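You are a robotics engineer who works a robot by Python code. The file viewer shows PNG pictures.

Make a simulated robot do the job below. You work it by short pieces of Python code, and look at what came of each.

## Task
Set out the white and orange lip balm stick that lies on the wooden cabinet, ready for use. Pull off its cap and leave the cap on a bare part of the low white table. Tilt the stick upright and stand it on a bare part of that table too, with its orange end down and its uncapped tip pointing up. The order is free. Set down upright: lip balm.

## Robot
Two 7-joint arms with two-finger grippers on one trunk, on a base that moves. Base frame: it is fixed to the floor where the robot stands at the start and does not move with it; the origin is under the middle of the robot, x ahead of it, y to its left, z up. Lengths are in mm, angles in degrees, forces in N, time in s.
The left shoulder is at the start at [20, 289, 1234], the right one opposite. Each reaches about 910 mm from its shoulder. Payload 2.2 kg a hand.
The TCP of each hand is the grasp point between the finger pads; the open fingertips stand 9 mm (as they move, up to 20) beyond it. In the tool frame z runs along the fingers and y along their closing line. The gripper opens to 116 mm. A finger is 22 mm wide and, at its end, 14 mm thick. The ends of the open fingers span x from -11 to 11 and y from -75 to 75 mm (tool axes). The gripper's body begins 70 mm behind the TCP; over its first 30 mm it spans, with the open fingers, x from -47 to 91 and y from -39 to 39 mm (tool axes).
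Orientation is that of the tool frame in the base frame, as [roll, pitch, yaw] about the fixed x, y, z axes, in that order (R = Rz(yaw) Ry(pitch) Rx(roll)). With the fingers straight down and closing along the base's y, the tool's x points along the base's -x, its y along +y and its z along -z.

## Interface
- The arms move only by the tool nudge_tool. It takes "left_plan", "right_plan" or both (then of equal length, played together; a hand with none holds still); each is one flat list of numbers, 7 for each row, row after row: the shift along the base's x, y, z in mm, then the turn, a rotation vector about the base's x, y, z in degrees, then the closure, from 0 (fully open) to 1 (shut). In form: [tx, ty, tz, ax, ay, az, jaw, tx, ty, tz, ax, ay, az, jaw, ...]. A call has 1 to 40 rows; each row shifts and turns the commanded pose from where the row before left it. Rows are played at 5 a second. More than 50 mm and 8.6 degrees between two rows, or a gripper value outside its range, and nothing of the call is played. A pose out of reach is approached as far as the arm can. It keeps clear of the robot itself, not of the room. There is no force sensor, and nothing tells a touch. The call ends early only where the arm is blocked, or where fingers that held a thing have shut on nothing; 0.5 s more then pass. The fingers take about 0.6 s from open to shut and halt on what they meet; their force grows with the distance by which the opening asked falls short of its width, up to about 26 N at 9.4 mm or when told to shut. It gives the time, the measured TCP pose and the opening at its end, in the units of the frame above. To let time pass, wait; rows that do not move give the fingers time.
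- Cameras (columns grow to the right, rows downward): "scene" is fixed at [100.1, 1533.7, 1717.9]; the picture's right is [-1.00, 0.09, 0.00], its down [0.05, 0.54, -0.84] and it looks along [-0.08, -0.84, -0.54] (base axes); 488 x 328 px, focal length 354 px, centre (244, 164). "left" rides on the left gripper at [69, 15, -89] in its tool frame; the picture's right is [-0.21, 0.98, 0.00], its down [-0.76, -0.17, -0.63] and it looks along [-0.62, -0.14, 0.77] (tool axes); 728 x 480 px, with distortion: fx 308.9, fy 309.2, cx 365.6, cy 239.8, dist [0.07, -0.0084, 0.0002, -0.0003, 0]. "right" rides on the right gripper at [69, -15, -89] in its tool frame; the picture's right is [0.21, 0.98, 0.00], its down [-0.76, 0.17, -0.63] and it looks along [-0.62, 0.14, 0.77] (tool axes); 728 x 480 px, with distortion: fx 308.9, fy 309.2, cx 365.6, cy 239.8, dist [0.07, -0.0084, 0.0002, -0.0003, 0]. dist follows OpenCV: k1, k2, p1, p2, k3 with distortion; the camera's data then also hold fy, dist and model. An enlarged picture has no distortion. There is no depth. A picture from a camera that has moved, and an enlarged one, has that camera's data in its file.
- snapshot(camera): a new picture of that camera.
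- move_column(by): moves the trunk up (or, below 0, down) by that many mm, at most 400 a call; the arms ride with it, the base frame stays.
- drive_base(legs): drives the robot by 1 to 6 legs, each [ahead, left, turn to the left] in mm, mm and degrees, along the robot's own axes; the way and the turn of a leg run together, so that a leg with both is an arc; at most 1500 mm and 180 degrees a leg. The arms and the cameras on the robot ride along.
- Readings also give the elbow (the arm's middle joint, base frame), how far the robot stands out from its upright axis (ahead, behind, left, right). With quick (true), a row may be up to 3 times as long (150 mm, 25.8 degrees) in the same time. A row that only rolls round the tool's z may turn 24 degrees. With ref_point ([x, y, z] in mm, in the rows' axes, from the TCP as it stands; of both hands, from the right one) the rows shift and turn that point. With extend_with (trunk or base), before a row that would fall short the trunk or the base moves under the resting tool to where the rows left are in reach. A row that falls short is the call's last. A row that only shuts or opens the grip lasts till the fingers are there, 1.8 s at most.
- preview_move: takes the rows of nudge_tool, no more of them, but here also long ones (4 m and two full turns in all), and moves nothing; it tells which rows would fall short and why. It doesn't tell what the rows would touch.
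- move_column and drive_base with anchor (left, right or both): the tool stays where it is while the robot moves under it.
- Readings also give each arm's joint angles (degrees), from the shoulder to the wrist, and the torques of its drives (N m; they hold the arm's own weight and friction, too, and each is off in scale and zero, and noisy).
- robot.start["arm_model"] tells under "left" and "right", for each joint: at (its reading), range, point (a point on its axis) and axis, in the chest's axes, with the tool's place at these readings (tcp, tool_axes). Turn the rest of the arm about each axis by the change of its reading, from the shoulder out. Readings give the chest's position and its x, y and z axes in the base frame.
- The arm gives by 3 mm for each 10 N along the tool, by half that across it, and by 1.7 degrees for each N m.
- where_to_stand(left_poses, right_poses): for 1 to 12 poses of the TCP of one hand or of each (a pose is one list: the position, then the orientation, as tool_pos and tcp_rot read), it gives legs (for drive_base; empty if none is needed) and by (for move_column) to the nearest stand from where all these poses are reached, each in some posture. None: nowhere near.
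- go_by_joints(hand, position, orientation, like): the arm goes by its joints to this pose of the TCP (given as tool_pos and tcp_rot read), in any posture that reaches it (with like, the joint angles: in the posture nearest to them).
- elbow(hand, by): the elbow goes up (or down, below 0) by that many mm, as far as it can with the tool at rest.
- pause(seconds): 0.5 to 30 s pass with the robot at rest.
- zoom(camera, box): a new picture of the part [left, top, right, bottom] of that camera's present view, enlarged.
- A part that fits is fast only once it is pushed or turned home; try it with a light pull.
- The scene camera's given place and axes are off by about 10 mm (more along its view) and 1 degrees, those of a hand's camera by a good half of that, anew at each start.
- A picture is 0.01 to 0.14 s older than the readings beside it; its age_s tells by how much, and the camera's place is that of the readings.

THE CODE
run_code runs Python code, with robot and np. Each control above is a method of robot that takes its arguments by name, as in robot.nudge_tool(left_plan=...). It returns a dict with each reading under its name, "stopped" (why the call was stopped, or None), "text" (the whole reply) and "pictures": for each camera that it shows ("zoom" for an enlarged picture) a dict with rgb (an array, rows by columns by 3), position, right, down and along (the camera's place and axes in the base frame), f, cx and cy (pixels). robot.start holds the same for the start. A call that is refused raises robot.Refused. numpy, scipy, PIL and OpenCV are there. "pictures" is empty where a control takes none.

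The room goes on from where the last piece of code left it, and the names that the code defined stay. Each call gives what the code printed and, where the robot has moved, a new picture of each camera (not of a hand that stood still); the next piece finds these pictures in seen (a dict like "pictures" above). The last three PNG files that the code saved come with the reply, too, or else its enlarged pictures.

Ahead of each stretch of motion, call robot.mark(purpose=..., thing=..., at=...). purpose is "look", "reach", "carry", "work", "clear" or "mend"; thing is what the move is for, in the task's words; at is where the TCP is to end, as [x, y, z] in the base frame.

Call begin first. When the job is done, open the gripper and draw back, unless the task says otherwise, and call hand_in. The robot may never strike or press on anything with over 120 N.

Request:
begin()

```text
The code runs in /workdir/runs/start0.
t: 0.0
left_tool_pos: [417.3, 392.0, 891.6]
left_tcp_rot: [-180.0, -0.1, 180.0]
left_width: 114.2
left_joint angles: [124.5, 45.6, 18.1, 115.5, 96.4, 40.0, -128.4]
left_joint torques: [12.61, -4.74, 6.03, -1.42, -0.06, 0.04, 0.01]
left_elbow: [251.6, 542.4, 1356.9]
right_tool_pos: [339.6, -370.5, 916.9]
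right_tcp_rot: [-180.0, -0.2, -180.0]
right_width: 114.3
right_joint angles: [135.2, 14.6, -8.4, 131.9, -70.5, -4.5, 54.2]
right_joint torques: [14.18, -3.23, 0.51, -0.83, -0.05, 0.02, -0.01]
right_elbow: [285.7, -385.9, 1461.4]
trunk travel left (down, up): [-378.0, 112.0]
robot x, y, heading: [0.9, -0.1, -0.3]
stands out: [476.0, 274.0, 627.0, 447.0]
chest position: [5.1, 0.4, 1234.0]
chest axes: [[1.0, 0.0, -0.0037], [0.0, 1.0, -0.0007], [0.0037, 0.0007, 1.0]]
at 0 s; pictures: scene, right, left
```

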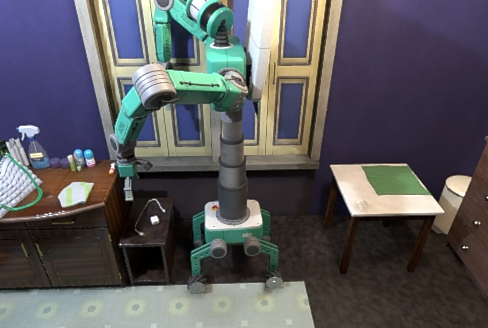

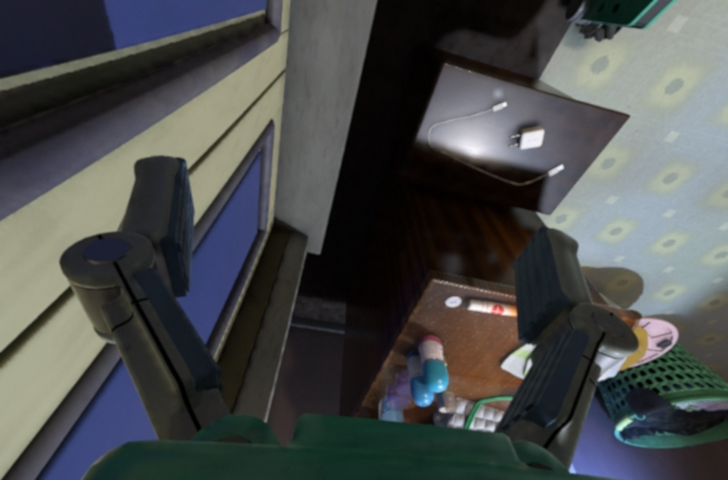

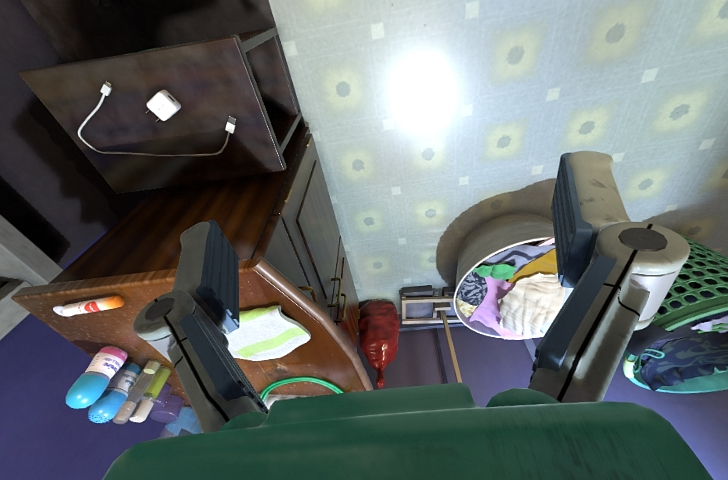

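```python
from PIL import Image
import json
print(robot.start.keys())
for c,p in robot.start['pictures'].items():
    print(c,{k:v for k,v in p.items() if k!='rgb'})
print(robot.start['arm_model'])
z1=robot.zoom(camera='scene',box=[20,120,160,214])
z2=robot.zoom(camera='left',box=[30,260,170,352])
z3=robot.zoom(camera='right',box=[420,260,560,352])
for z in (z1,z2,z3):
    print(z['text']); print({k:v for k,v in z['pictures']['zoom'].items() if k!='rgb'})
```

```text
dict_keys(['stopped', 'text', 't', 'left_tool_pos', 'left_tcp_rot', 'left_width', 'left_joint angles', 'left_joint torques', 'left_elbow', 'right_tool_pos', 'right_tcp_rot', 'right_width', 'right_joint angles', 'right_joint torques', 'right_elbow', 'trunk travel left (down, up)', 'robot x, y, heading', 'stands out', 'chest position', 'chest axes', 'pictures', 'arm_model'])
scene {'position': array([ 100.1, 1533.7, 1717.9]), 'right': array([-0.9956,  0.0941,  0.    ]), 'down': array([ 0.0506,  0.5354, -0.8431]), 'along': array([-0.0794, -0.8393, -0.5378]), 'f': 354.3, 'cx': 244.0, 'cy': 164.0, 'age_s': 0.09}
right {'position': array([ 270.2, -386.6, 1008.1]), 'right': array([-2.151e-01,  9.766e-01,  5.000e-04]), 'down': array([0.7578, 0.1665, 0.6309]), 'along': array([ 0.6161,  0.1361, -0.7758]), 'f': 308.9, 'cx': 365.6, 'cy': 239.8, 'fy': 309.2, 'dist': array([ 0.07  , -0.0084,  0.0002, -0.0003,  0.    ]), 'model': 'radial', 'age_s': 0.047}
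left {'position': array([349.1, 405.4, 981.5]), 'right': array([ 2.136e-01,  9.769e-01, -6.000e-04]), 'down': array([ 0.7567, -0.1651,  0.6326]), 'along': array([ 0.6179, -0.1356, -0.7745]), 'f': 308.9, 'cx': 365.6, 'cy': 239.8, 'fy': 309.2, 'dist': array([ 0.07  , -0.0084,  0.0002, -0.0003,  0.    ]), 'model': 'radial', 'age_s': 0.029}
{'left': {'at': [124.51, 45.61, 18.07, 115.52, 96.4, 40.04, -128.44], 'range': [[-66.0, 170.0], [-23.0, 147.0], [-147.0, 147.0], [2.0, 144.0], [-164.0, 164.0], [-115.0, 115.0], [-172.0, 172.0]], 'point': [[15.4, 214.8, 1.2], [15.4, 287.7, 1.3], [78.2, 365.8, 44.8], [247.4, 541.0, 126.0], [316.9, 504.1, 46.4], [409.5, 389.2, -128.0], [409.9, 389.2, -183.0]], 'axis': [[0.0, -1.0, -0.0007], [-0.5695, -0.0006, 0.822], [-0.575, -0.7143, -0.3989], [-0.3817, 0.6655, -0.6414], [-0.4053, 0.5031, 0.7632], [0.7829, 0.6221, 0.0057], [-0.0068, -0.0007, 1.0]], 'slides': [False, False, False, False, False, False, False], 'tcp': [410.9, 389.3, -335.6], 'tool_axes': [[-1.0, -0.0004, -0.0068], [-0.0004, 1.0, 0.0007], [0.0068, 0.0007, -1.0]]}, 'right': {'at': [135.25, 14.65, -8.39, 131.9, -70.5, -4.5, 54.15], 'range': [[-66.0, 170.0], [-23.0, 147.0], [-147.0, 147.0], [2.0, 144.0], [-164.0, 164.0], [-115.0, 115.0], [-172.0, 172.0]], 'point': [[15.4, -216.5, 0.9], [15.4, -289.4, 0.9], [89.5, -317.1, 76.2], [283.7, -386.0, 229.3], [319.3, -387.9, 123.2], [331.3, -373.2, -104.5], [331.6, -373.2, -159.5]], 'axis': [[0.0, -1.0, -0.0007], [0.7128, 0.0005, -0.7014], [0.6786, -0.2533, 0.6894], [0.2795, 0.9571, 0.0766], [0.0524, 0.0644, -0.9965], [0.8104, -0.5858, 0.0047], [0.0064, 0.0008, -1.0]], 'slides': [False, False, False, False, False, False, False], 'tcp': [332.6, -373.0, -312.1], 'tool_axes': [[-1.0, 0.0003, -0.0064], [0.0003, 1.0, 0.0008], [0.0064, 0.0008,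 -1.0]]}}
3.49 times; it has an f, cx and cy of its own
{'position': array([ 100.1, 1533.7, 1717.9]), 'right': array([-0.9956,  0.0941,  0.    ]), 'down': array([ 0.0506,  0.5354, -0.8431]), 'along': array([-0.0794, -0.8393, -0.5378]), 'f': 1234.9, 'cx': 780.8, 'cy': 153.5, 'age_s': 0.09}
5.35 times; it has an f, cx and cy of its own
{'position': array([349.1, 405.4, 981.5]), 'right': array([ 2.136e-01,  9.769e-01, -6.000e-04]), 'down': array([ 0.7567, -0.1651,  0.6326]), 'along': array([ 0.6179, -0.1356, -0.7745]), 'f': 1652.1, 'cx': 1712.9, 'cy': -101.4, 'age_s': 0.029}
5.25 times; it has an f, cx and cy of its own
{'position': array([ 270.2, -386.6, 1008.1]), 'right': array([-2.151e-01,  9.766e-01,  5.000e-04]), 'down': array([0.7578, 0.1665, 0.6309]), 'along': array([ 0.6161,  0.1361, -0.7758]), 'f': 1621.2, 'cx': -275.1, 'cy': -103.2, 'age_s': 0.047}
at 0 s; pictures: 002_zoom.png, 003_zoom.png, 004_zoom.png
```

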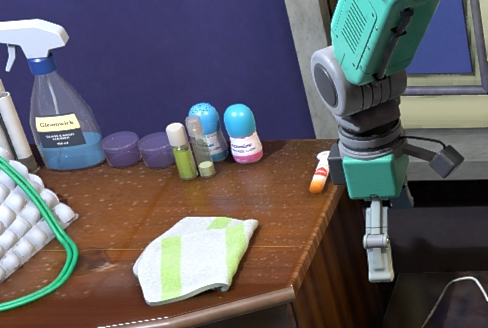

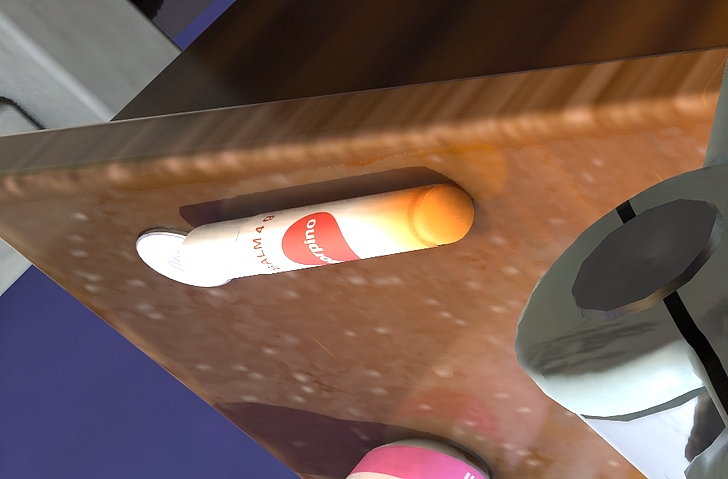

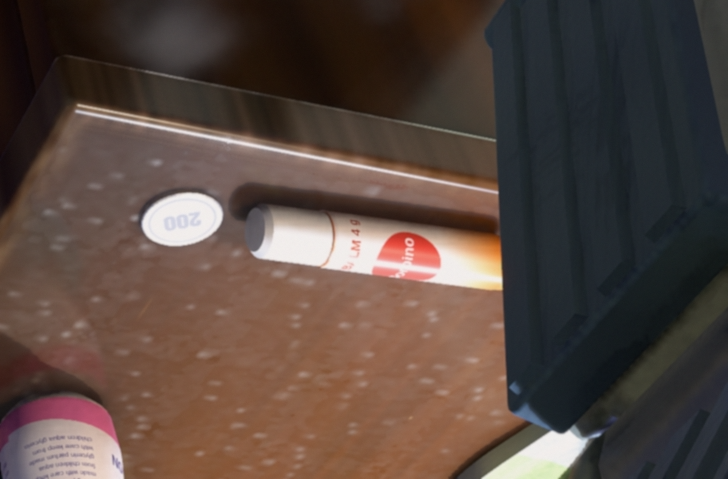

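```python
import cv2
from scipy.spatial.transform import Rotation as Rot
def ray(p,u,v):
    if 'dist' in p and p['dist'] is not None:
        K=np.array([[p['f'],0,p['cx']],[0,p.get('fy',p['f']),p['cy']],[0,0,1]])
        x,y=cv2.undistortPoints(np.array([[[u,v]]],float),K,np.array(p['dist']))[0,0]
    else:
        x=(u-p['cx'])/p['f']; y=(v-p['cy'])/p['f']
    d=p['along']+x*p['right']+y*p['down']
    return np.array(p['position'],float), d/np.linalg.norm(d)
def tri(*rs):
    A=np.zeros((3,3));b=np.zeros(3)
    for o,d in rs:
        M=np.eye(3)-np.outer(d,d);A+=M;b+=M@o
    x=np.linalg.solve(A,b)
    return x.round(1),[round(float(np.linalg.norm(np.cross(x-o,d))),1) for o,d in rs]
def onz(p,u,v,z):
    o,d=ray(p,u,v); return (o+d*(z-o[2])/d[2]).round(1)
def proj(p,X):
    X=np.array(X,float)-p['position']; x=X@p['right']/(X@p['along']); y=X@p['down']/(X@p['along'])
    if 'dist' in p:
        k1,k2,p1,p2,k3=p['dist'];r2=x*x+y*y;s=1+k1*r2+k2*r2*r2
        x,y=x*s+2*p1*x*y+p2*(r2+2*x*x),y*s+p1*(r2+2*y*y)+2*p2*x*y
    return np.array([p['cx']+p['f']*x,p['cy']+p.get('fy',p['f'])*y])
S,L,R=[z['pictures']['zoom'] for z in (z1,z2,z3)]
print('logo',tri(ray(L,316,240),ray(R,407,257)), tri(ray(L,316,240),ray(R,407,257),ray(S,322,171)))
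print('coin',tri(ray(L,186,258),ray(R,182,219)),tri(ray(L,186,258),ray(R,182,219),ray(S,324,156)))
print('cap end',tri(ray(L,188,256),ray(R,256,231)))
print('seam',tri(ray(L,241,248),ray(R,329,240)))
print('orange',tri(ray(L,445,214),ray(S,316,189)))
z4=robot.zoom(camera='scene',box=[320,145,460,239])
z5=robot.zoom(camera='scene',box=[300,120,488,300])
z6=robot.zoom(camera='scene',box=[80,160,320,320])
```

```text
logo (array([637.4, -77. , 670.6]), [1.0, 1.0]) (array([638.6, -81.3, 678.2]), [9.5, 5.6, 14.4])
coin (array([ 650.6, -146.4,  655.8]), [1.5, 1.5]) (array([ 652.4, -149.9,  662.9]), [9.4, 5.3, 14.2])
cap end (array([ 640.2, -127.4,  666.1]), [1.3, 1.3])
seam (array([ 637.2, -104.1,  668.7]), [0.7, 0.7])
orange (array([650.1, -58.5, 663.9]), [10.7, 10.7])
at 0 s; pictures: 005_zoom.png, 006_zoom.png, 007_zoom.png
```

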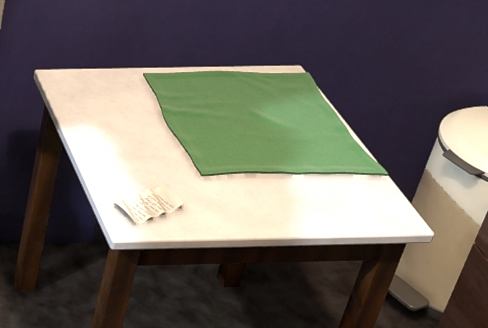

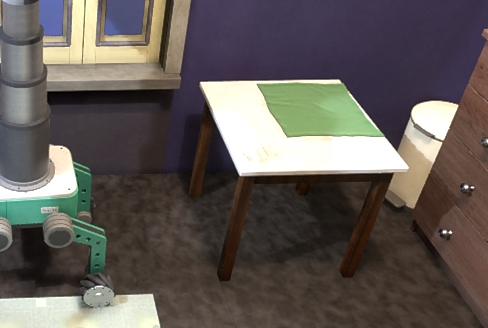

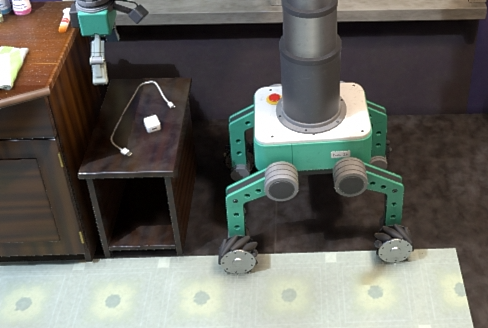

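```python
P4,P5,P6=[z['pictures']['zoom'] for z in (z4,z5,z6)]
for n,uv in dict(fl=(224,280),fr=(347,277),bl=(195,197)).items(): print(n,onz(P5,*uv,0))
for z in (400,430,450,480,500):
    print(z,[onz(P4,*uv,z) for uv in [(111,244),(433,235),(35,70),(302,66)]])
print('wheels',onz(P6,238,274,0),onz(P6,395,263,0))
print('side table feet',onz(P6,106,258,0),onz(P6,182,256,0))
for z in (300,350,400): print(z,[onz(P6,*uv,z) for uv in [(78,174),(171,171),(191,78),(104,79)]])
print('wall base',onz(P5,140,173,0),onz(P6,430,115,0))
L0=robot.start['pictures']['left'];R0=robot.start['pictures']['right'];S0=robot.start['pictures']['scene']
print('charger',tri(ray(L0,163,105),ray(R0,531,138)))
print('cab corner',tri(ray(L0,12,297),ray(R0,432,280)))
print('side table corners',tri(ray(L0,20,73),ray(R0,444,63)),tri(ray(L0,237,36),ray(R0,629,115)),tri(ray(L0,285,169),ray(R0,549,214)))
print('cab front corner',onz(L0,255,264,657),onz(S,295,287,657),onz(S,335,140,657))
print('pink',tri(ray(L0,111,357),ray(R0,430,342)),tri(ray(L0,80,399),ray(R0,437,384)))
print('sill',tri(ray(R0,322,253),ray(S0,122,170)))
```

```text
fl [-636.1  141.7    0. ]
fr [-1050.2   168.2    -0. ]
bl [-656.6 -258.8    0. ]
400 [array([-650.1,   66.6,  400. ]), array([-1182. ,    94.5,   400. ]), array([-683. , -454.1,  400. ]), array([-1215.2,  -418.6,   400. ])]
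430 [array([-633.1,  100. ,  430. ]), array([-1152.8,   127.2,   430. ]), array([-665.2, -408.9,  430. ]), array([-1185.2,  -374.2,   430. ])]
450 [array([-621.7,  122.3,  450. ]), array([-1133.3,   149.1,   450. ]), array([-653.3, -378.7,  450. ]), array([-1165.3,  -344.5,   450. ])]
480 [array([-604.6,  155.7,  480. ]), array([-1104.1,   181.8,   480. ]), array([-635.5, -333.5,  480. ]), array([-1135.3,  -300.1,   480. ])]
500 [array([-593.2,  177.9,  500. ]), array([-1084.7,   203.7,   500. ]), array([-623.6, -303.3,  500. ]), array([-1115.4,  -270.5,   500. ])]
wheels [244.4 205.5   0. ] [-201.7  210.4    0. ]
side table feet [623.6 115.1  -0. ] [406.4 128.6   0. ]
300 [array([654. ,  76.9, 300. ]), array([405.5,  89.2, 300. ]), array([ 380.9, -317.9,  300. ]), array([ 655.9, -338.7,  300. ])]
350 [array([634.5, 128.2, 350. ]), array([394.7, 140.1, 350. ]), array([ 371. , -252.6,  350. ]), array([ 636.3, -272.7,  350. ])]
400 [array([614.9, 179.6, 400. ]), array([384., 191., 400.]), array([ 361.1, -187.3,  400. ]), array([ 616.7, -206.7,  400. ])]
wall base [-476.3 -416.8    0. ] [-433.4 -410.2    0. ]
charger (array([443.7,   2.2, 367. ]), [2.9, 2.9])
cab corner (array([ 610.9, -198.5,  650.8]), [2.4, 2.4])
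side table corners (array([ 356.1, -218.5,  342.6]), [3.4, 3.4]) (array([372.4, 177.1, 344.7]), [4.4, 4.4]) (array([615.6, 164.1, 348.5]), [2.7, 2.7])
cab front corner [617.9 184.  657. ] [636.  153.2 657. ] [ 661.  -230.8  657. ]
pink (array([ 765.5, -150. ,  665.8]), [1.4, 1.4]) (array([ 766.7, -150.1,  740.5]), [2.9, 2.9])
sill (array([ 698.6, -379.3,  508.2]), [18.6, 18.6])
at 0 s; pictures: none, as the robot has not moved
```

```python
print('left tcp in scene zoom',proj(S,[417.3,392+66,882]),proj(S,[417.3,392-66,882]))
print('orange end',onz(L,445,214,667))
for z in (500,550,600): print('sill',z,onz(R0,322,253,z),onz(R0,378,0,z),onz(R0,280,218,z),onz(R0,291,0,z))
for z in (500,550,600): print('sill scene',z,onz(P5,180,77,z),onz(P5,160,63,z),onz(P5,50,63,z))
a=robot.zoom(camera='scene',box=[100,180,200,247])
b=robot.zoom(camera='scene',box=[100,0,340,160])
Image.fromarray(S0['rgb']).resize((1464,984),Image.BICUBIC).save('scene_big.png')
Image.fromarray(a['pictures']['zoom']['rgb']).resize((976,656),Image.BICUBIC).save('a.png')
Image.fromarray(b['pictures']['zoom']['rgb']).resize((976,656),Image.BICUBIC).save('b.png')
```

```text
left tcp in scene zoom [392.77339461 288.293381  ] [412.00142317 217.2165961 ]
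orange end [637.2 -36.  667. ]
sill 500 [ 730.6 -382.8  500. ] [ 286.7 -366.5  500. ] [ 655.7 -476.2  500. ] [ 311.2 -474.2  500. ]
sill 550 [ 685.3 -383.2  550. ] [ 285.1 -368.4  550. ] [ 617.7 -467.4  550. ] [ 307.1 -465.6  550. ]
sill 600 [ 640.  -383.6  600. ] [ 283.5 -370.4  600. ] [ 579.8 -458.6  600. ] [ 303.1 -456.9  600. ]
sill scene 500 [-562.5 -342.5  500. ] [-515.8 -443.4  500. ] [-114.8 -481.3  500. ]
sill scene 550 [-535.3 -265.4  550. ] [-490.5 -362.2  550. ] [-106.  -398.6  550. ]
sill scene 600 [-508.1 -188.4  600. ] [-465.2 -281.   600. ] [ -97.1 -315.8  600. ]
at 0 s; pictures: scene_big.png, a.png, b.png
```

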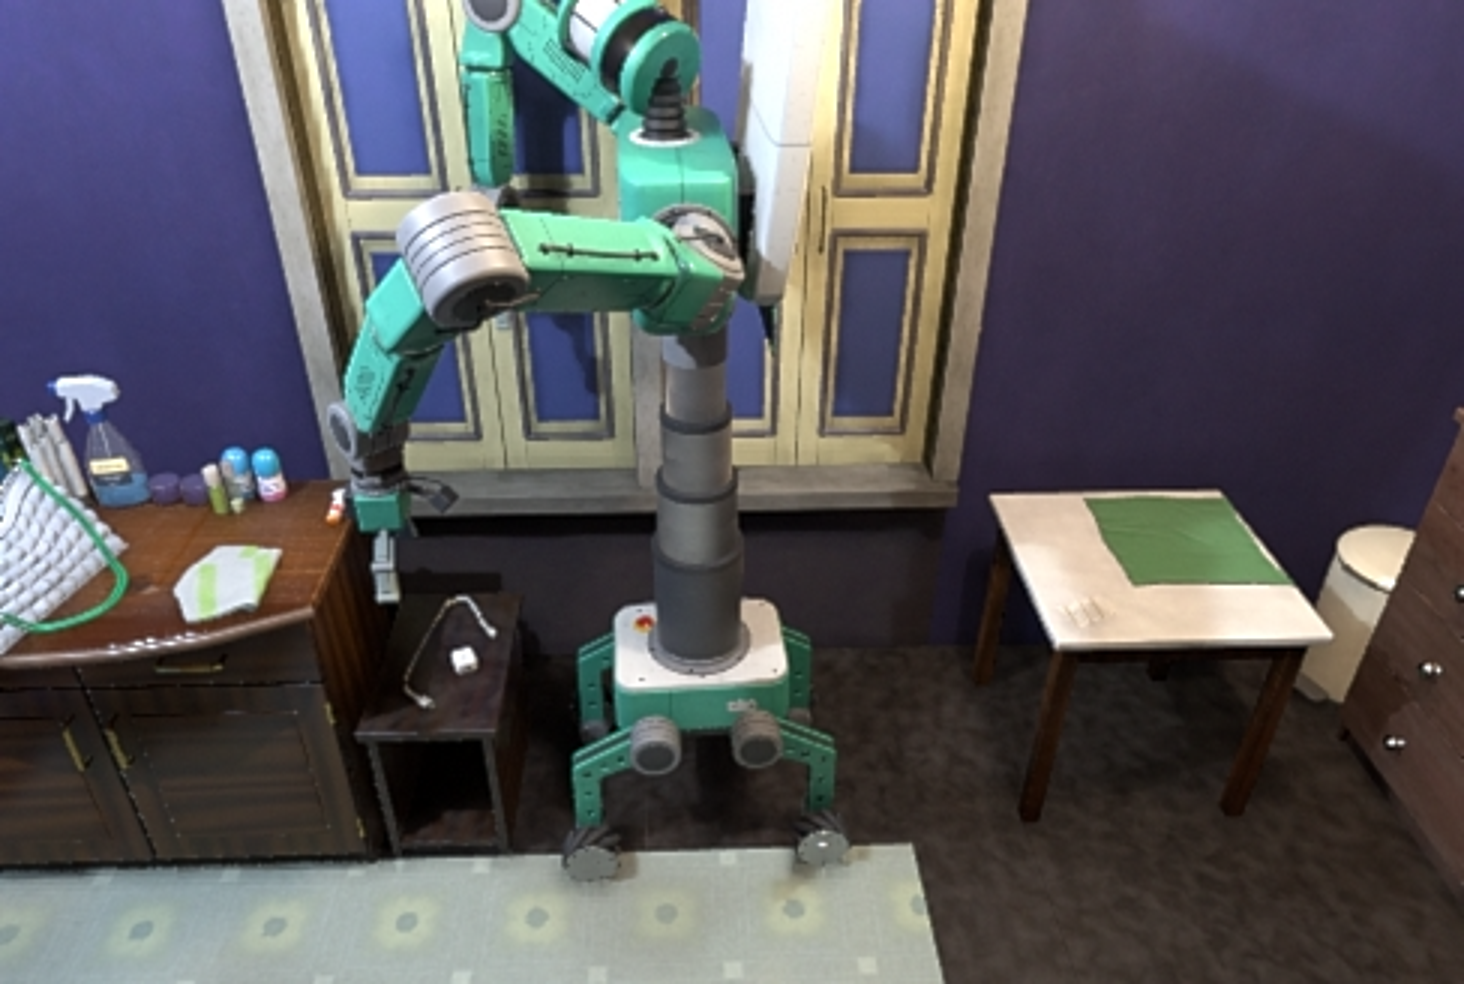

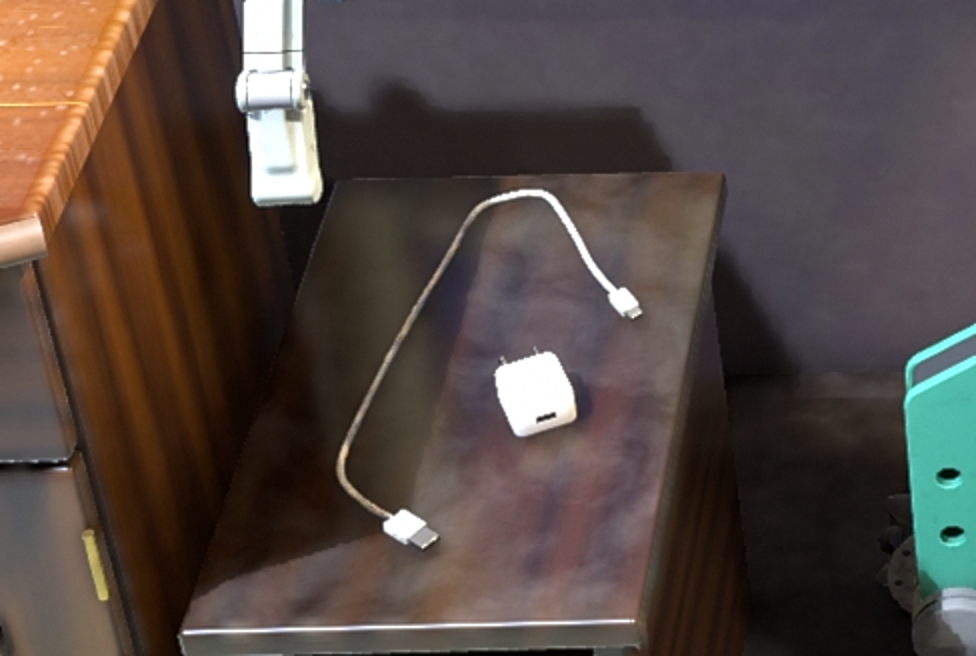

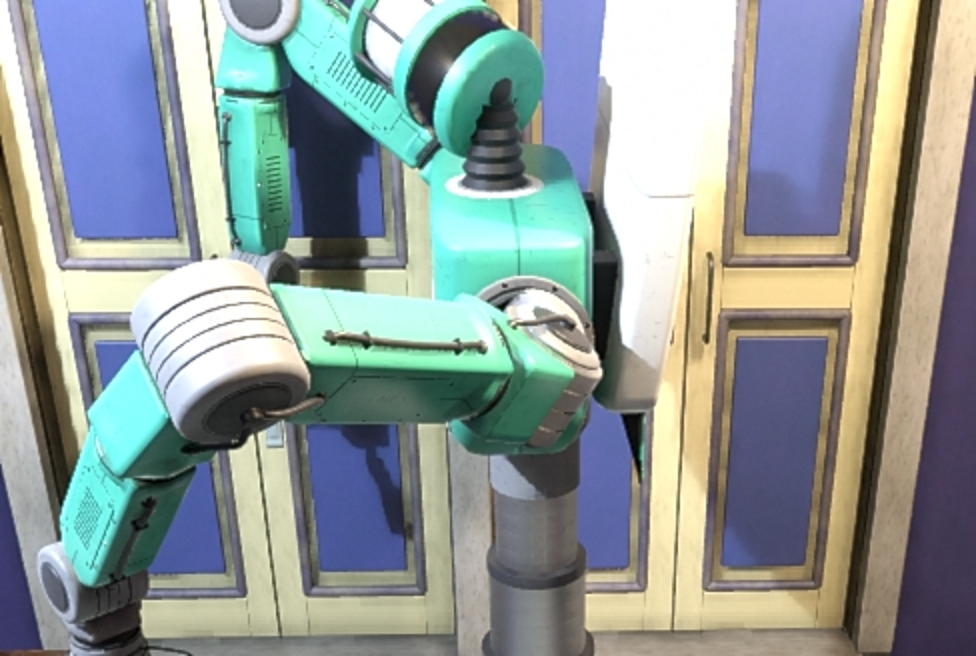

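```python
from scipy.optimize import least_squares
A=a['pictures']['zoom']
usb1=tri(ray(L0,106,90),ray(R0,499,107));usb2=tri(ray(L0,230,127),ray(R0,555,172));print(usb1,usb2)
corr=[(A,(623/2,301/2),usb1[0]),(A,(404/2,527/2),usb2[0]),(A,(535/2,388/2),[443.7,2.2,367]),(A,(722/2,174/2),[356.1,-218.5,344]),(A,(638/2,623/2),[372.4,177.1,344.7]),
      (A,(283/2,205/2),[417.3,392+70,883]),(S,(322,171),[637.4,-77,672]),(S,(324,156),[650.6,-146.4,657])]
def adj(p,x):
    q=dict(p);Rm=Rot.from_rotvec(np.radians(x[:3])).as_matrix()
    for k in('right','down','along'):q[k]=Rm@p[k]
    q['position']=p['position']+x[3:6];return q
def res(x):
    return np.concatenate([(proj(adj(p,x),X)-uv)/p['f']*2000/4 for p,uv,X in corr]+[x[:3]/0.7,x[3:]/10])
r=least_squares(res,np.zeros(6));xs=r.x;print(xs.round(2),r.fun.round(1))
for n,uv in dict(fl=(224,280),fr=(347,277),bl=(195,197)).items(): print(n,onz(adj(P5,xs),*uv,0))
for z in (440,460,480): print(z,[onz(adj(P4,xs),*uv,z) for uv in [(111,244),(433,235),(35,70),(302,66),(150,205),(202,176),(143,73)]])
print('wheels',onz(adj(P6,xs),238,274,0),onz(adj(P6,xs),395,263,0))
print('basket',onz(L0,500,220,0),onz(L0,510,245,300),onz(L0,680,240,0))
def Rof(st,h): return Rot.from_euler('xyz',st[h+'_tcp_rot'],degrees=True)
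def Pof(st,h): return np.array(st[h+'_tool_pos'],float)
def frame(x,z):
    z=np.array(z,float);z/=np.linalg.norm(z);x=np.array(x,float);x-=z*(x@z);x/=np.linalg.norm(x)
    return Rot.from_matrix(np.c_[x,np.cross(z,x),z])
def ease(n):
    t=np.linspace(0,1,n+1);return 0.5*t+0.5*(3*t**2-2*t**3)
def seg(p0,r0,p1,r1,j0,j1,n=None,via=None,vmax=42,wmax=7.8):
    p0=np.array(p0,float);p1=np.array(p1,float);rv=(r1*r0.inv()).as_rotvec()
    def build(n):
        s=ease(n)
        if via is None: P=[p0+(p1-p0)*t for t in s]
        else: P=[(1-t)**2*p0+2*t*(1-t)*np.array(via,float)+t*t*p1 for t in s]
        return np.array([[*(P[i+1]-P[i]),*(np.degrees(rv)*(s[i+1]-s[i])),j0+(j1-j0)*s[i+1]] for i in range(n)])
    if n: return build(n)
    for n in range(1,80):
        b=build(n)
        if np.linalg.norm(b[:,:3],axis=1).max()<=vmax and np.linalg.norm(b[:,3:6],axis=1).max()<=wmax: return b
def flat(*bs): return [float(v) for v in np.vstack(bs).ravel()]
def show(st):
    for k in st:
        if k not in('text','pictures','arm_model','chest axes'): print(k,st[k])
st=robot.start
ph=np.radians(20)
Rg=frame([0.03,-1,0],[0,np.sin(ph),-np.cos(ph)])
pl=seg(Pof(st,'right'),Rof(st,'right'),[638,-105-250,945],Rg,0,0.6)
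print(len(pl));print(robot.preview_move(right_plan=flat(pl))['text'])
```

```text
(array([403.9, -86.6, 355.7]), [3.7, 3.7]) (array([504.3,  98.9, 362.6]), [3.0, 3.0])
[ 8.500e-01  1.000e-01  1.000e-02 -1.078e+01  1.000e-02  1.072e+01] [ 0.1  0.1  0.3 -0.5  0.2  0.6 -0.1  0.1  0.2  1.7  0.7 -1.3 -0.8  0.1
 -0.5 -0.5  1.2  0.1  0.  -1.1  0.   1.1]
fl [-645.9  174.     0. ]
fr [-1058.8   199.4     0. ]
bl [-663.7 -218.5    0. ]
440 [array([-635.,  140.,  440.]), array([-1148.3,   165.4,   440. ]), array([-662.3, -350.6,  440. ]), array([-1173.1,  -318.6,   440. ]), array([-731. ,   53.8,  440. ]), array([-846.1,  -11.5,  440. ]), array([-862.4, -322.3,  440. ])]
460 [array([-623.8,  161.6,  460. ]), array([-1129.1,   186.6,   460. ]), array([-650.7, -321.3,  460. ]), array([-1153.5,  -289.8,   460. ]), array([-718.3,   76.8,  460. ]), array([-831.6,   12.5,  460. ]), array([-847.6, -293.5,  460. ])]
480 [array([-612.5,  183.2,  480. ]), array([-1109.9,   207.8,   480. ]), array([-639. , -292.1,  480. ]), array([-1133.9,  -261.1,   480. ]), array([-705.5,   99.8,  480. ]), array([-817.1,   36.5,  480. ]), array([-832.8, -264.7,  480. ])]
wheels [230.2 238.    0. ] [-213.7  242.2    0. ]
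basket [1146.3  760.3    0. ] [999.  683.6 300. ] [1392.8 1425.3    0. ]
15
every row is in reach
at 0 s; pictures: scene
```

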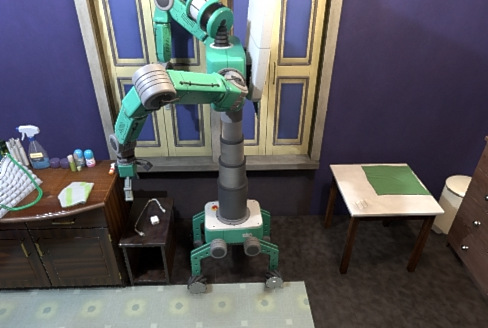

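```python
robot.mark(purpose='reach',thing='lip balm stick',at=[638,-80,682])
st=robot.drive_base(legs=[[0,250,0]]);show(st)
if not st['stopped']:
    pl=seg(Pof(st,'right'),Rof(st,'right'),[638,-105,950],Rg,0,0.6)
    st=robot.nudge_tool(right_plan=flat(pl));show(st)
    st1=st
```

```text
stopped None
t 2.0
left_tool_pos [418.1, 634.6, 895.4]
left_tcp_rot [179.8, -0.1, 179.9]
left_width 114.2
left_joint angles [124.6, 45.0, 18.3, 115.8, 96.5, 40.2, -127.9]
left_joint torques [12.11, -3.85, 5.55, -1.74, 0.0, -0.01, 0.07]
left_elbow [252.8, 792.7, 1361.3]
right_tool_pos [339.3, -126.7, 914.5]
right_tcp_rot [179.8, -0.1, 179.9]
right_width 114.3
right_joint angles [135.1, 15.7, -8.7, 131.6, -70.8, -4.8, 53.6]
right_joint torques [14.94, -3.82, 1.16, -0.64, 0.04, 0.11, -0.01]
right_elbow [289.0, -143.1, 1458.7]
trunk travel left (down, up) [-378.0, 112.0]
robot x, y, heading [-1.4, 247.2, -0.0]
stands out [476.0, 282.0, 622.0, 456.0]
chest position [4.9, 248.0, 1233.5]
stopped None
t 6.2
left_tool_pos [416.7, 638.9, 894.9]
left_tcp_rot [-180.0, 0.0, -180.0]
left_width 114.2
left_joint angles [124.7, 45.6, 18.1, 115.7, 96.5, 40.1, -128.3]
left_joint torques [12.59, -4.6, 5.94, -1.51, -0.04, 0.01, 0.0]
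left_elbow [252.2, 791.0, 1358.9]
right_tool_pos [635.4, -103.3, 953.8]
right_tcp_rot [-179.1, 20.0, -87.9]
right_width 44.9
right_joint angles [101.2, 37.3, 50.8, 62.8, -43.9, -61.6, -84.2]
right_joint torques [21.75, -1.35, 7.87, -3.45, 0.35, 0.14, -0.07]
right_elbow [319.4, -242.1, 1274.3]
right joints allow a turn about the tool's z of [300.0, -90.0]
trunk travel left (down, up) [-378.0, 112.0]
robot x, y, heading [-1.3, 247.4, -0.0]
stands out [683.0, 281.0, 626.0, 570.0]
chest position [5.1, 250.9, 1233.8]
at 6 s; pictures: scene, right, left
```

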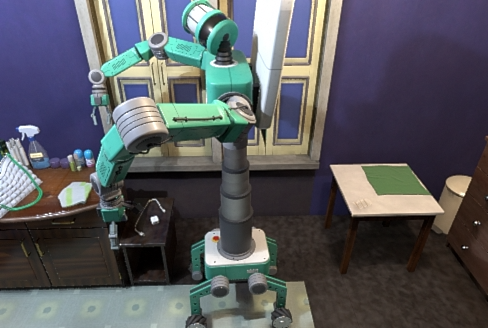

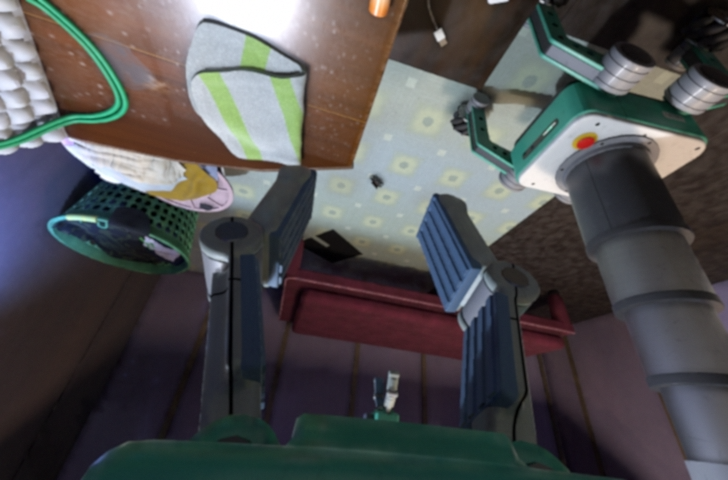

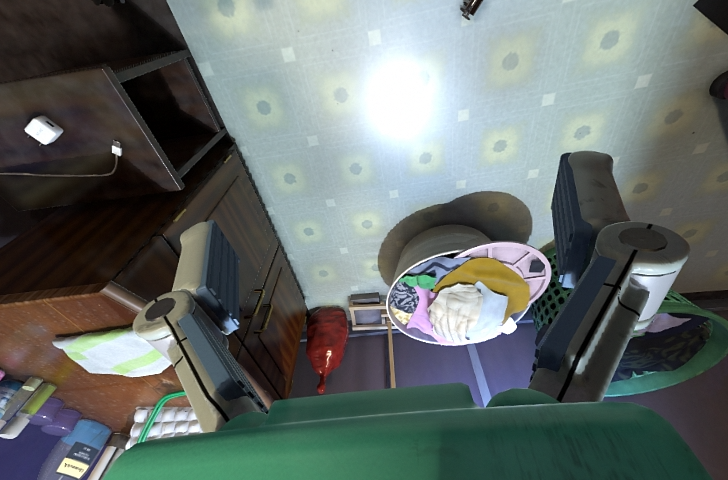

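```python
seen1=dict(seen)
print('floor item',onz(seen['right'],377,181,0),onz(seen['left'],470,10,0),onz(seen['right'],330,245,0))
zA=robot.zoom(camera='right',box=[280,0,440,105])['pictures']['zoom']
st=robot.move_column(by=-200);show(st);st2=st
```

```text
floor item [424.5 901.8   0. ] [465.2 893.8   0. ] [ 557.8 1602.7    0. ]
stopped None
t 9.8
left_tool_pos [417.6, 638.1, 695.9]
left_tcp_rot [179.9, 0.0, -180.0]
left_width 114.2
left_joint angles [124.7, 45.5, 18.1, 115.6, 96.6, 40.1, -128.5]
left_joint torques [12.45, -4.8, 6.13, -1.62, -0.03, 0.02, -0.02]
left_elbow [253.7, 789.0, 1159.8]
right_tool_pos [636.4, -104.3, 753.7]
right_tcp_rot [-179.1, 20.0, -87.9]
right_width 44.9
right_joint angles [100.4, 37.6, 52.8, 62.4, -45.5, -62.4, -83.6]
right_joint torques [22.01, -1.48, 7.63, -2.93, 0.35, 0.12, -0.03]
right_elbow [322.6, -242.2, 1071.4]
trunk travel left (down, up) [-178.0, 312.0]
robot x, y, heading [-1.4, 247.4, -0.0]
stands out [684.0, 281.0, 625.0, 571.0]
chest position [5.7, 250.6, 1033.7]
at 10 s; pictures: scene, right, left, 015_zoom.png
```

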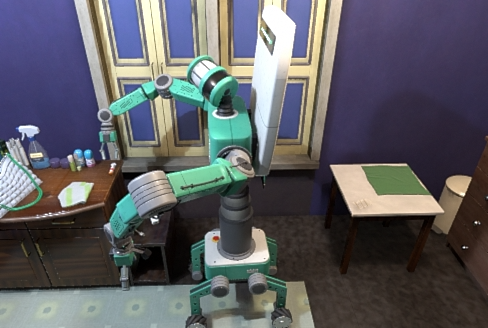

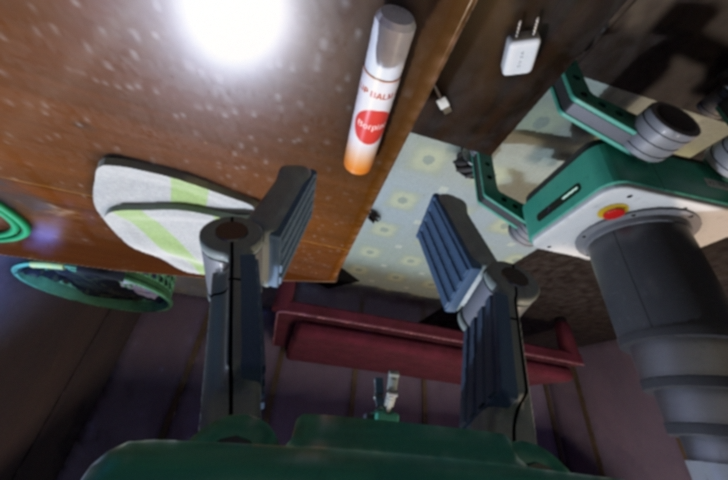

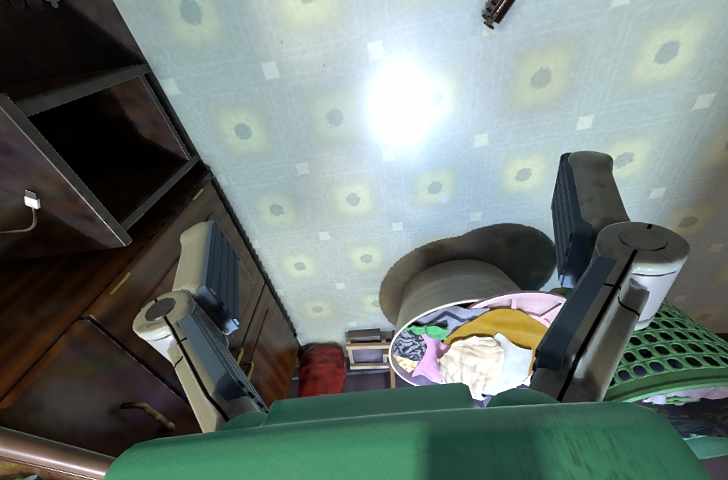

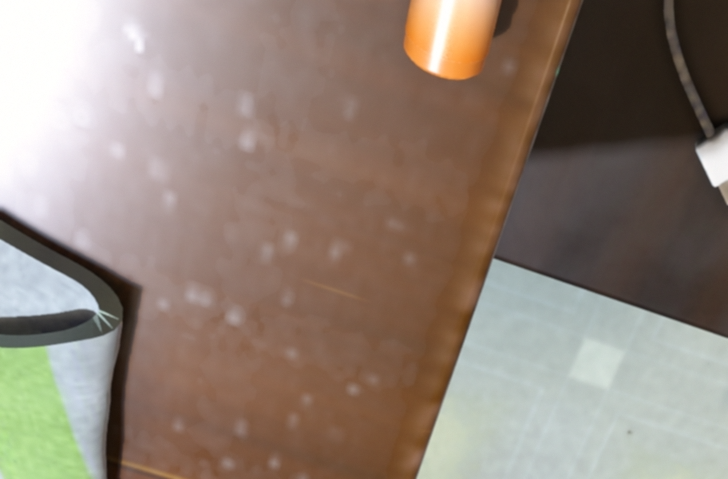

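```python
seen2=dict(seen)
def Z(c,box): return robot.zoom(camera=c,box=box)['pictures']['zoom']
zB=Z('right',[230,0,530,198])
zC=Z('right',[250,140,510,330])
zD=Z('scene',[75,125,157,180])
Image.fromarray(zB['rgb']).resize((1456,960),Image.BICUBIC).save('a.png')
Image.fromarray(zC['rgb']).resize((zC['rgb'].shape[1]*2,zC['rgb'].shape[0]*2),Image.BICUBIC).save('b.png')
Image.fromarray(zD['rgb']).resize((zD['rgb'].shape[1]*2,zD['rgb'].shape[0]*2),Image.BICUBIC).save('c.png')
print(zB['rgb'].shape,zC['rgb'].shape,zD['rgb'].shape)
```

```text
(479, 728, 3) (479, 728, 3) (328, 488, 3)
at 10 s; pictures: a.png, b.png, c.png
```

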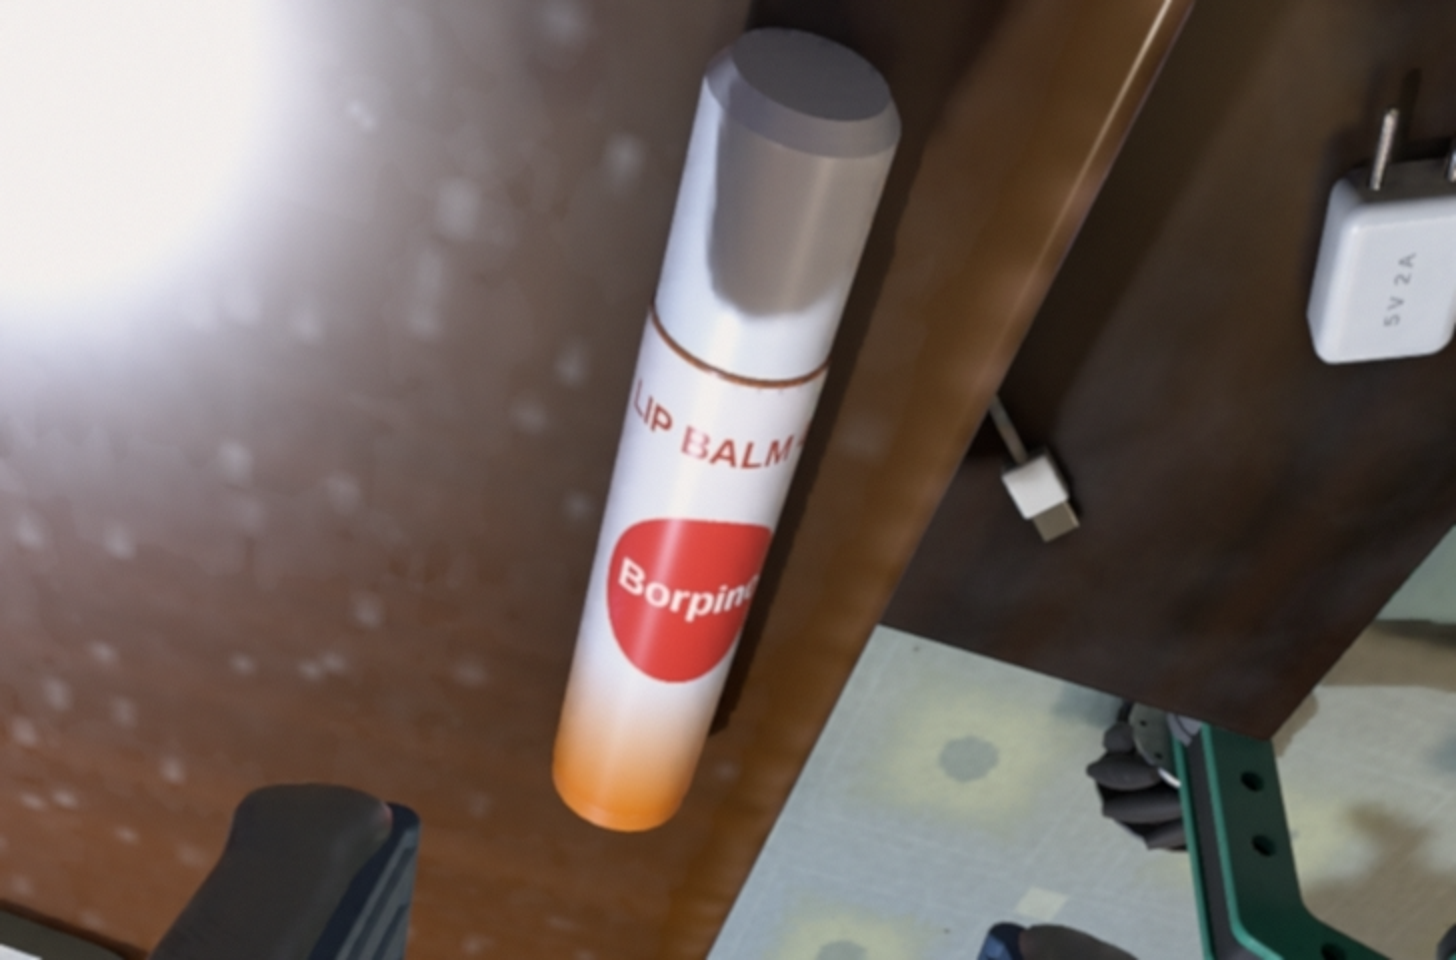

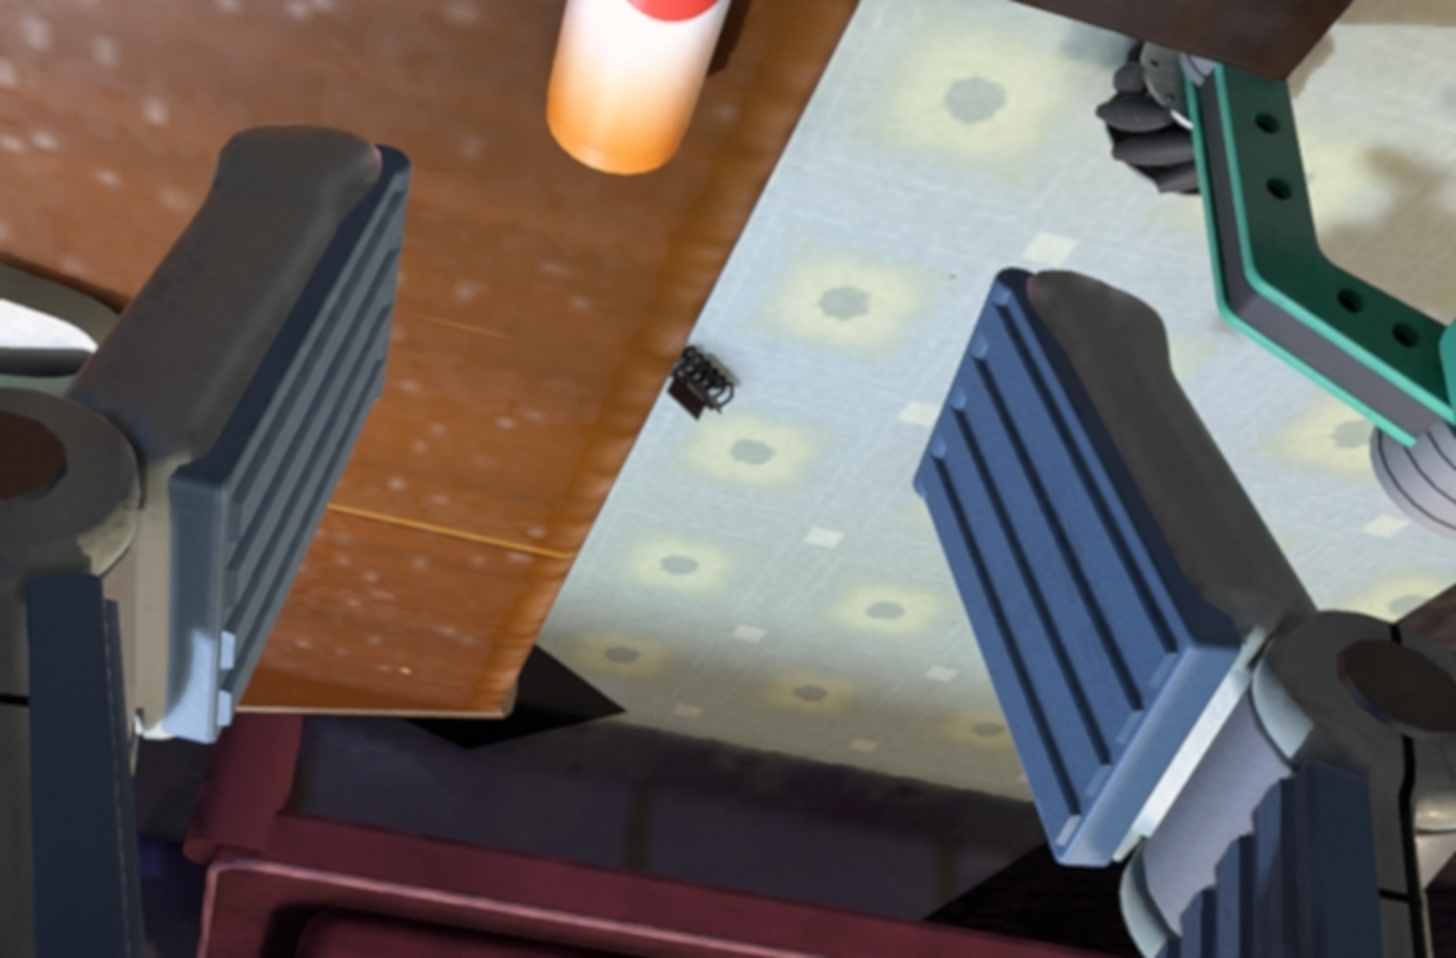

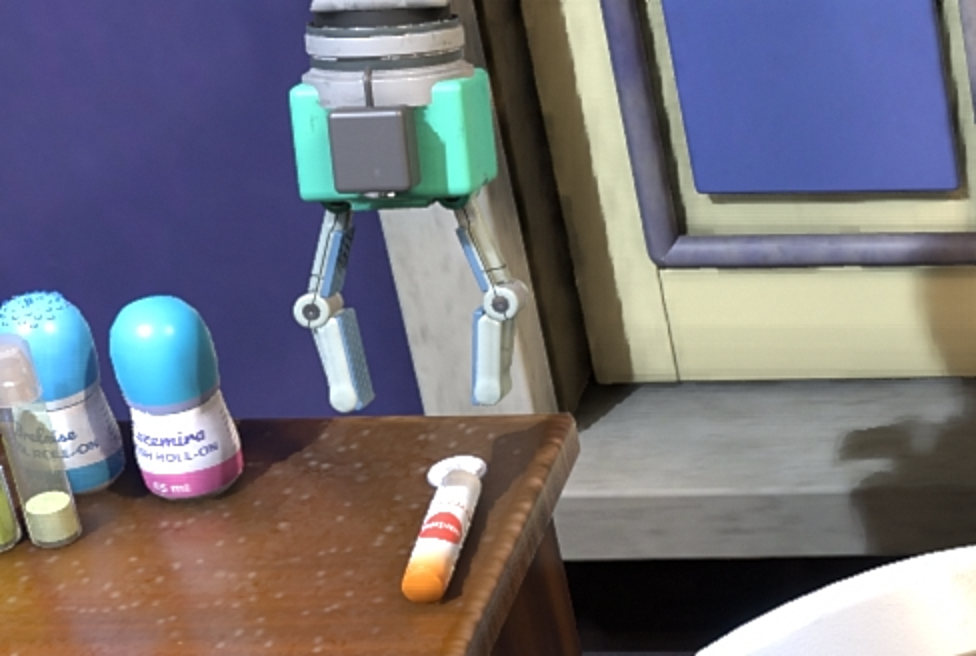

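```python
def totool(p,st,h):
    Rm=Rof(st,h).as_matrix();q=dict(p)
    for k in('right','down','along'):q[k]=Rm.T@p[k]
    q['position']=Rm.T@(p['position']-Pof(st,h));return q
def onplane(p,u,v,ax,val):
    o,d=ray(p,u,v);return (o+d*(val-o[ax])/d[ax]).round(1)
tC=totool(zC,st2,'right');print({k:v for k,v in tC.items() if k!='rgb'})
for uv in [(408,165),(382,392),(222,485),(215,738)]: print(onplane(tC,uv[0]/2,uv[1]/2,1,-22.45),onplane(tC,uv[0]/2,uv[1]/2,0,11),onplane(tC,uv[0]/2,uv[1]/2,0,-11))
for uv in [(998,275),(915,487),(1188,650),(1060,860)]: print(onplane(tC,uv[0]/2,uv[1]/2,1,22.45),onplane(tC,uv[0]/2,uv[1]/2,0,11),onplane(tC,uv[0]/2,uv[1]/2,0,-11))
def ortho(p,z,x0,x1,y0,y1,s=4):
    xs_,ys_=np.meshgrid(np.arange(x0,x1,1/s),np.arange(y1,y0,-1/s))
    X=np.stack([xs_,ys_,np.full_like(xs_,z)],-1).reshape(-1,3)
    uv=proj(p,X).astype(np.float32)
    return cv2.remap(p['rgb'],uv[0].reshape(xs_.shape)-0.5,uv[1].reshape(xs_.shape)-0.5,cv2.INTER_CUBIC)
ims=[ortho(p,657,600,720,-160,120,3) for p in (zA,zB,R,L)]
Image.fromarray(np.hstack(ims)).save('a.png')
```

```text
{'position': array([ 67.012563  , -14.98108196, -88.33608313]), 'right': array([0.21370621, 0.97694697, 0.00126481]), 'down': array([-0.75612418,  0.16615978, -0.63288376]), 'along': array([-0.61854422,  0.13423229,  0.77425644]), 'f': 784.6, 'cx': 328.5, 'cy': 251.4, 'age_s': 0.03}
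[  2.3 -22.4  31.9] [ 11.  -21.5  15.8] [-11.  -24.   56.7]
[-25.4 -22.4  37.2] [ 11.  -19.5 -12.2] [-11.  -21.3  17.7]
[ 30.9 -22.4 -46.2] [ 11.  -26.6 -23. ] [-11.  -31.1   2.7]
[ 16.  -22.4 -44.6] [ 11.  -23.2 -40.3] [-11.  -26.4 -21.5]
[13.3 22.5 12.3] [11.  24.1 16.6] [-11.   39.4  57.9]
[-6.5 22.5 11.4] [ 11.   13.5 -12.4] [-11.   24.7  17.5]
[ 18.9  22.5 -32.6] [ 11.   28.6 -23.4] [-11.   45.7   2.1]
[  1.9  22.5 -32.5] [ 11.   17.2 -40.3] [-11.   29.9 -21.5]
at 10 s; pictures: a.png
```

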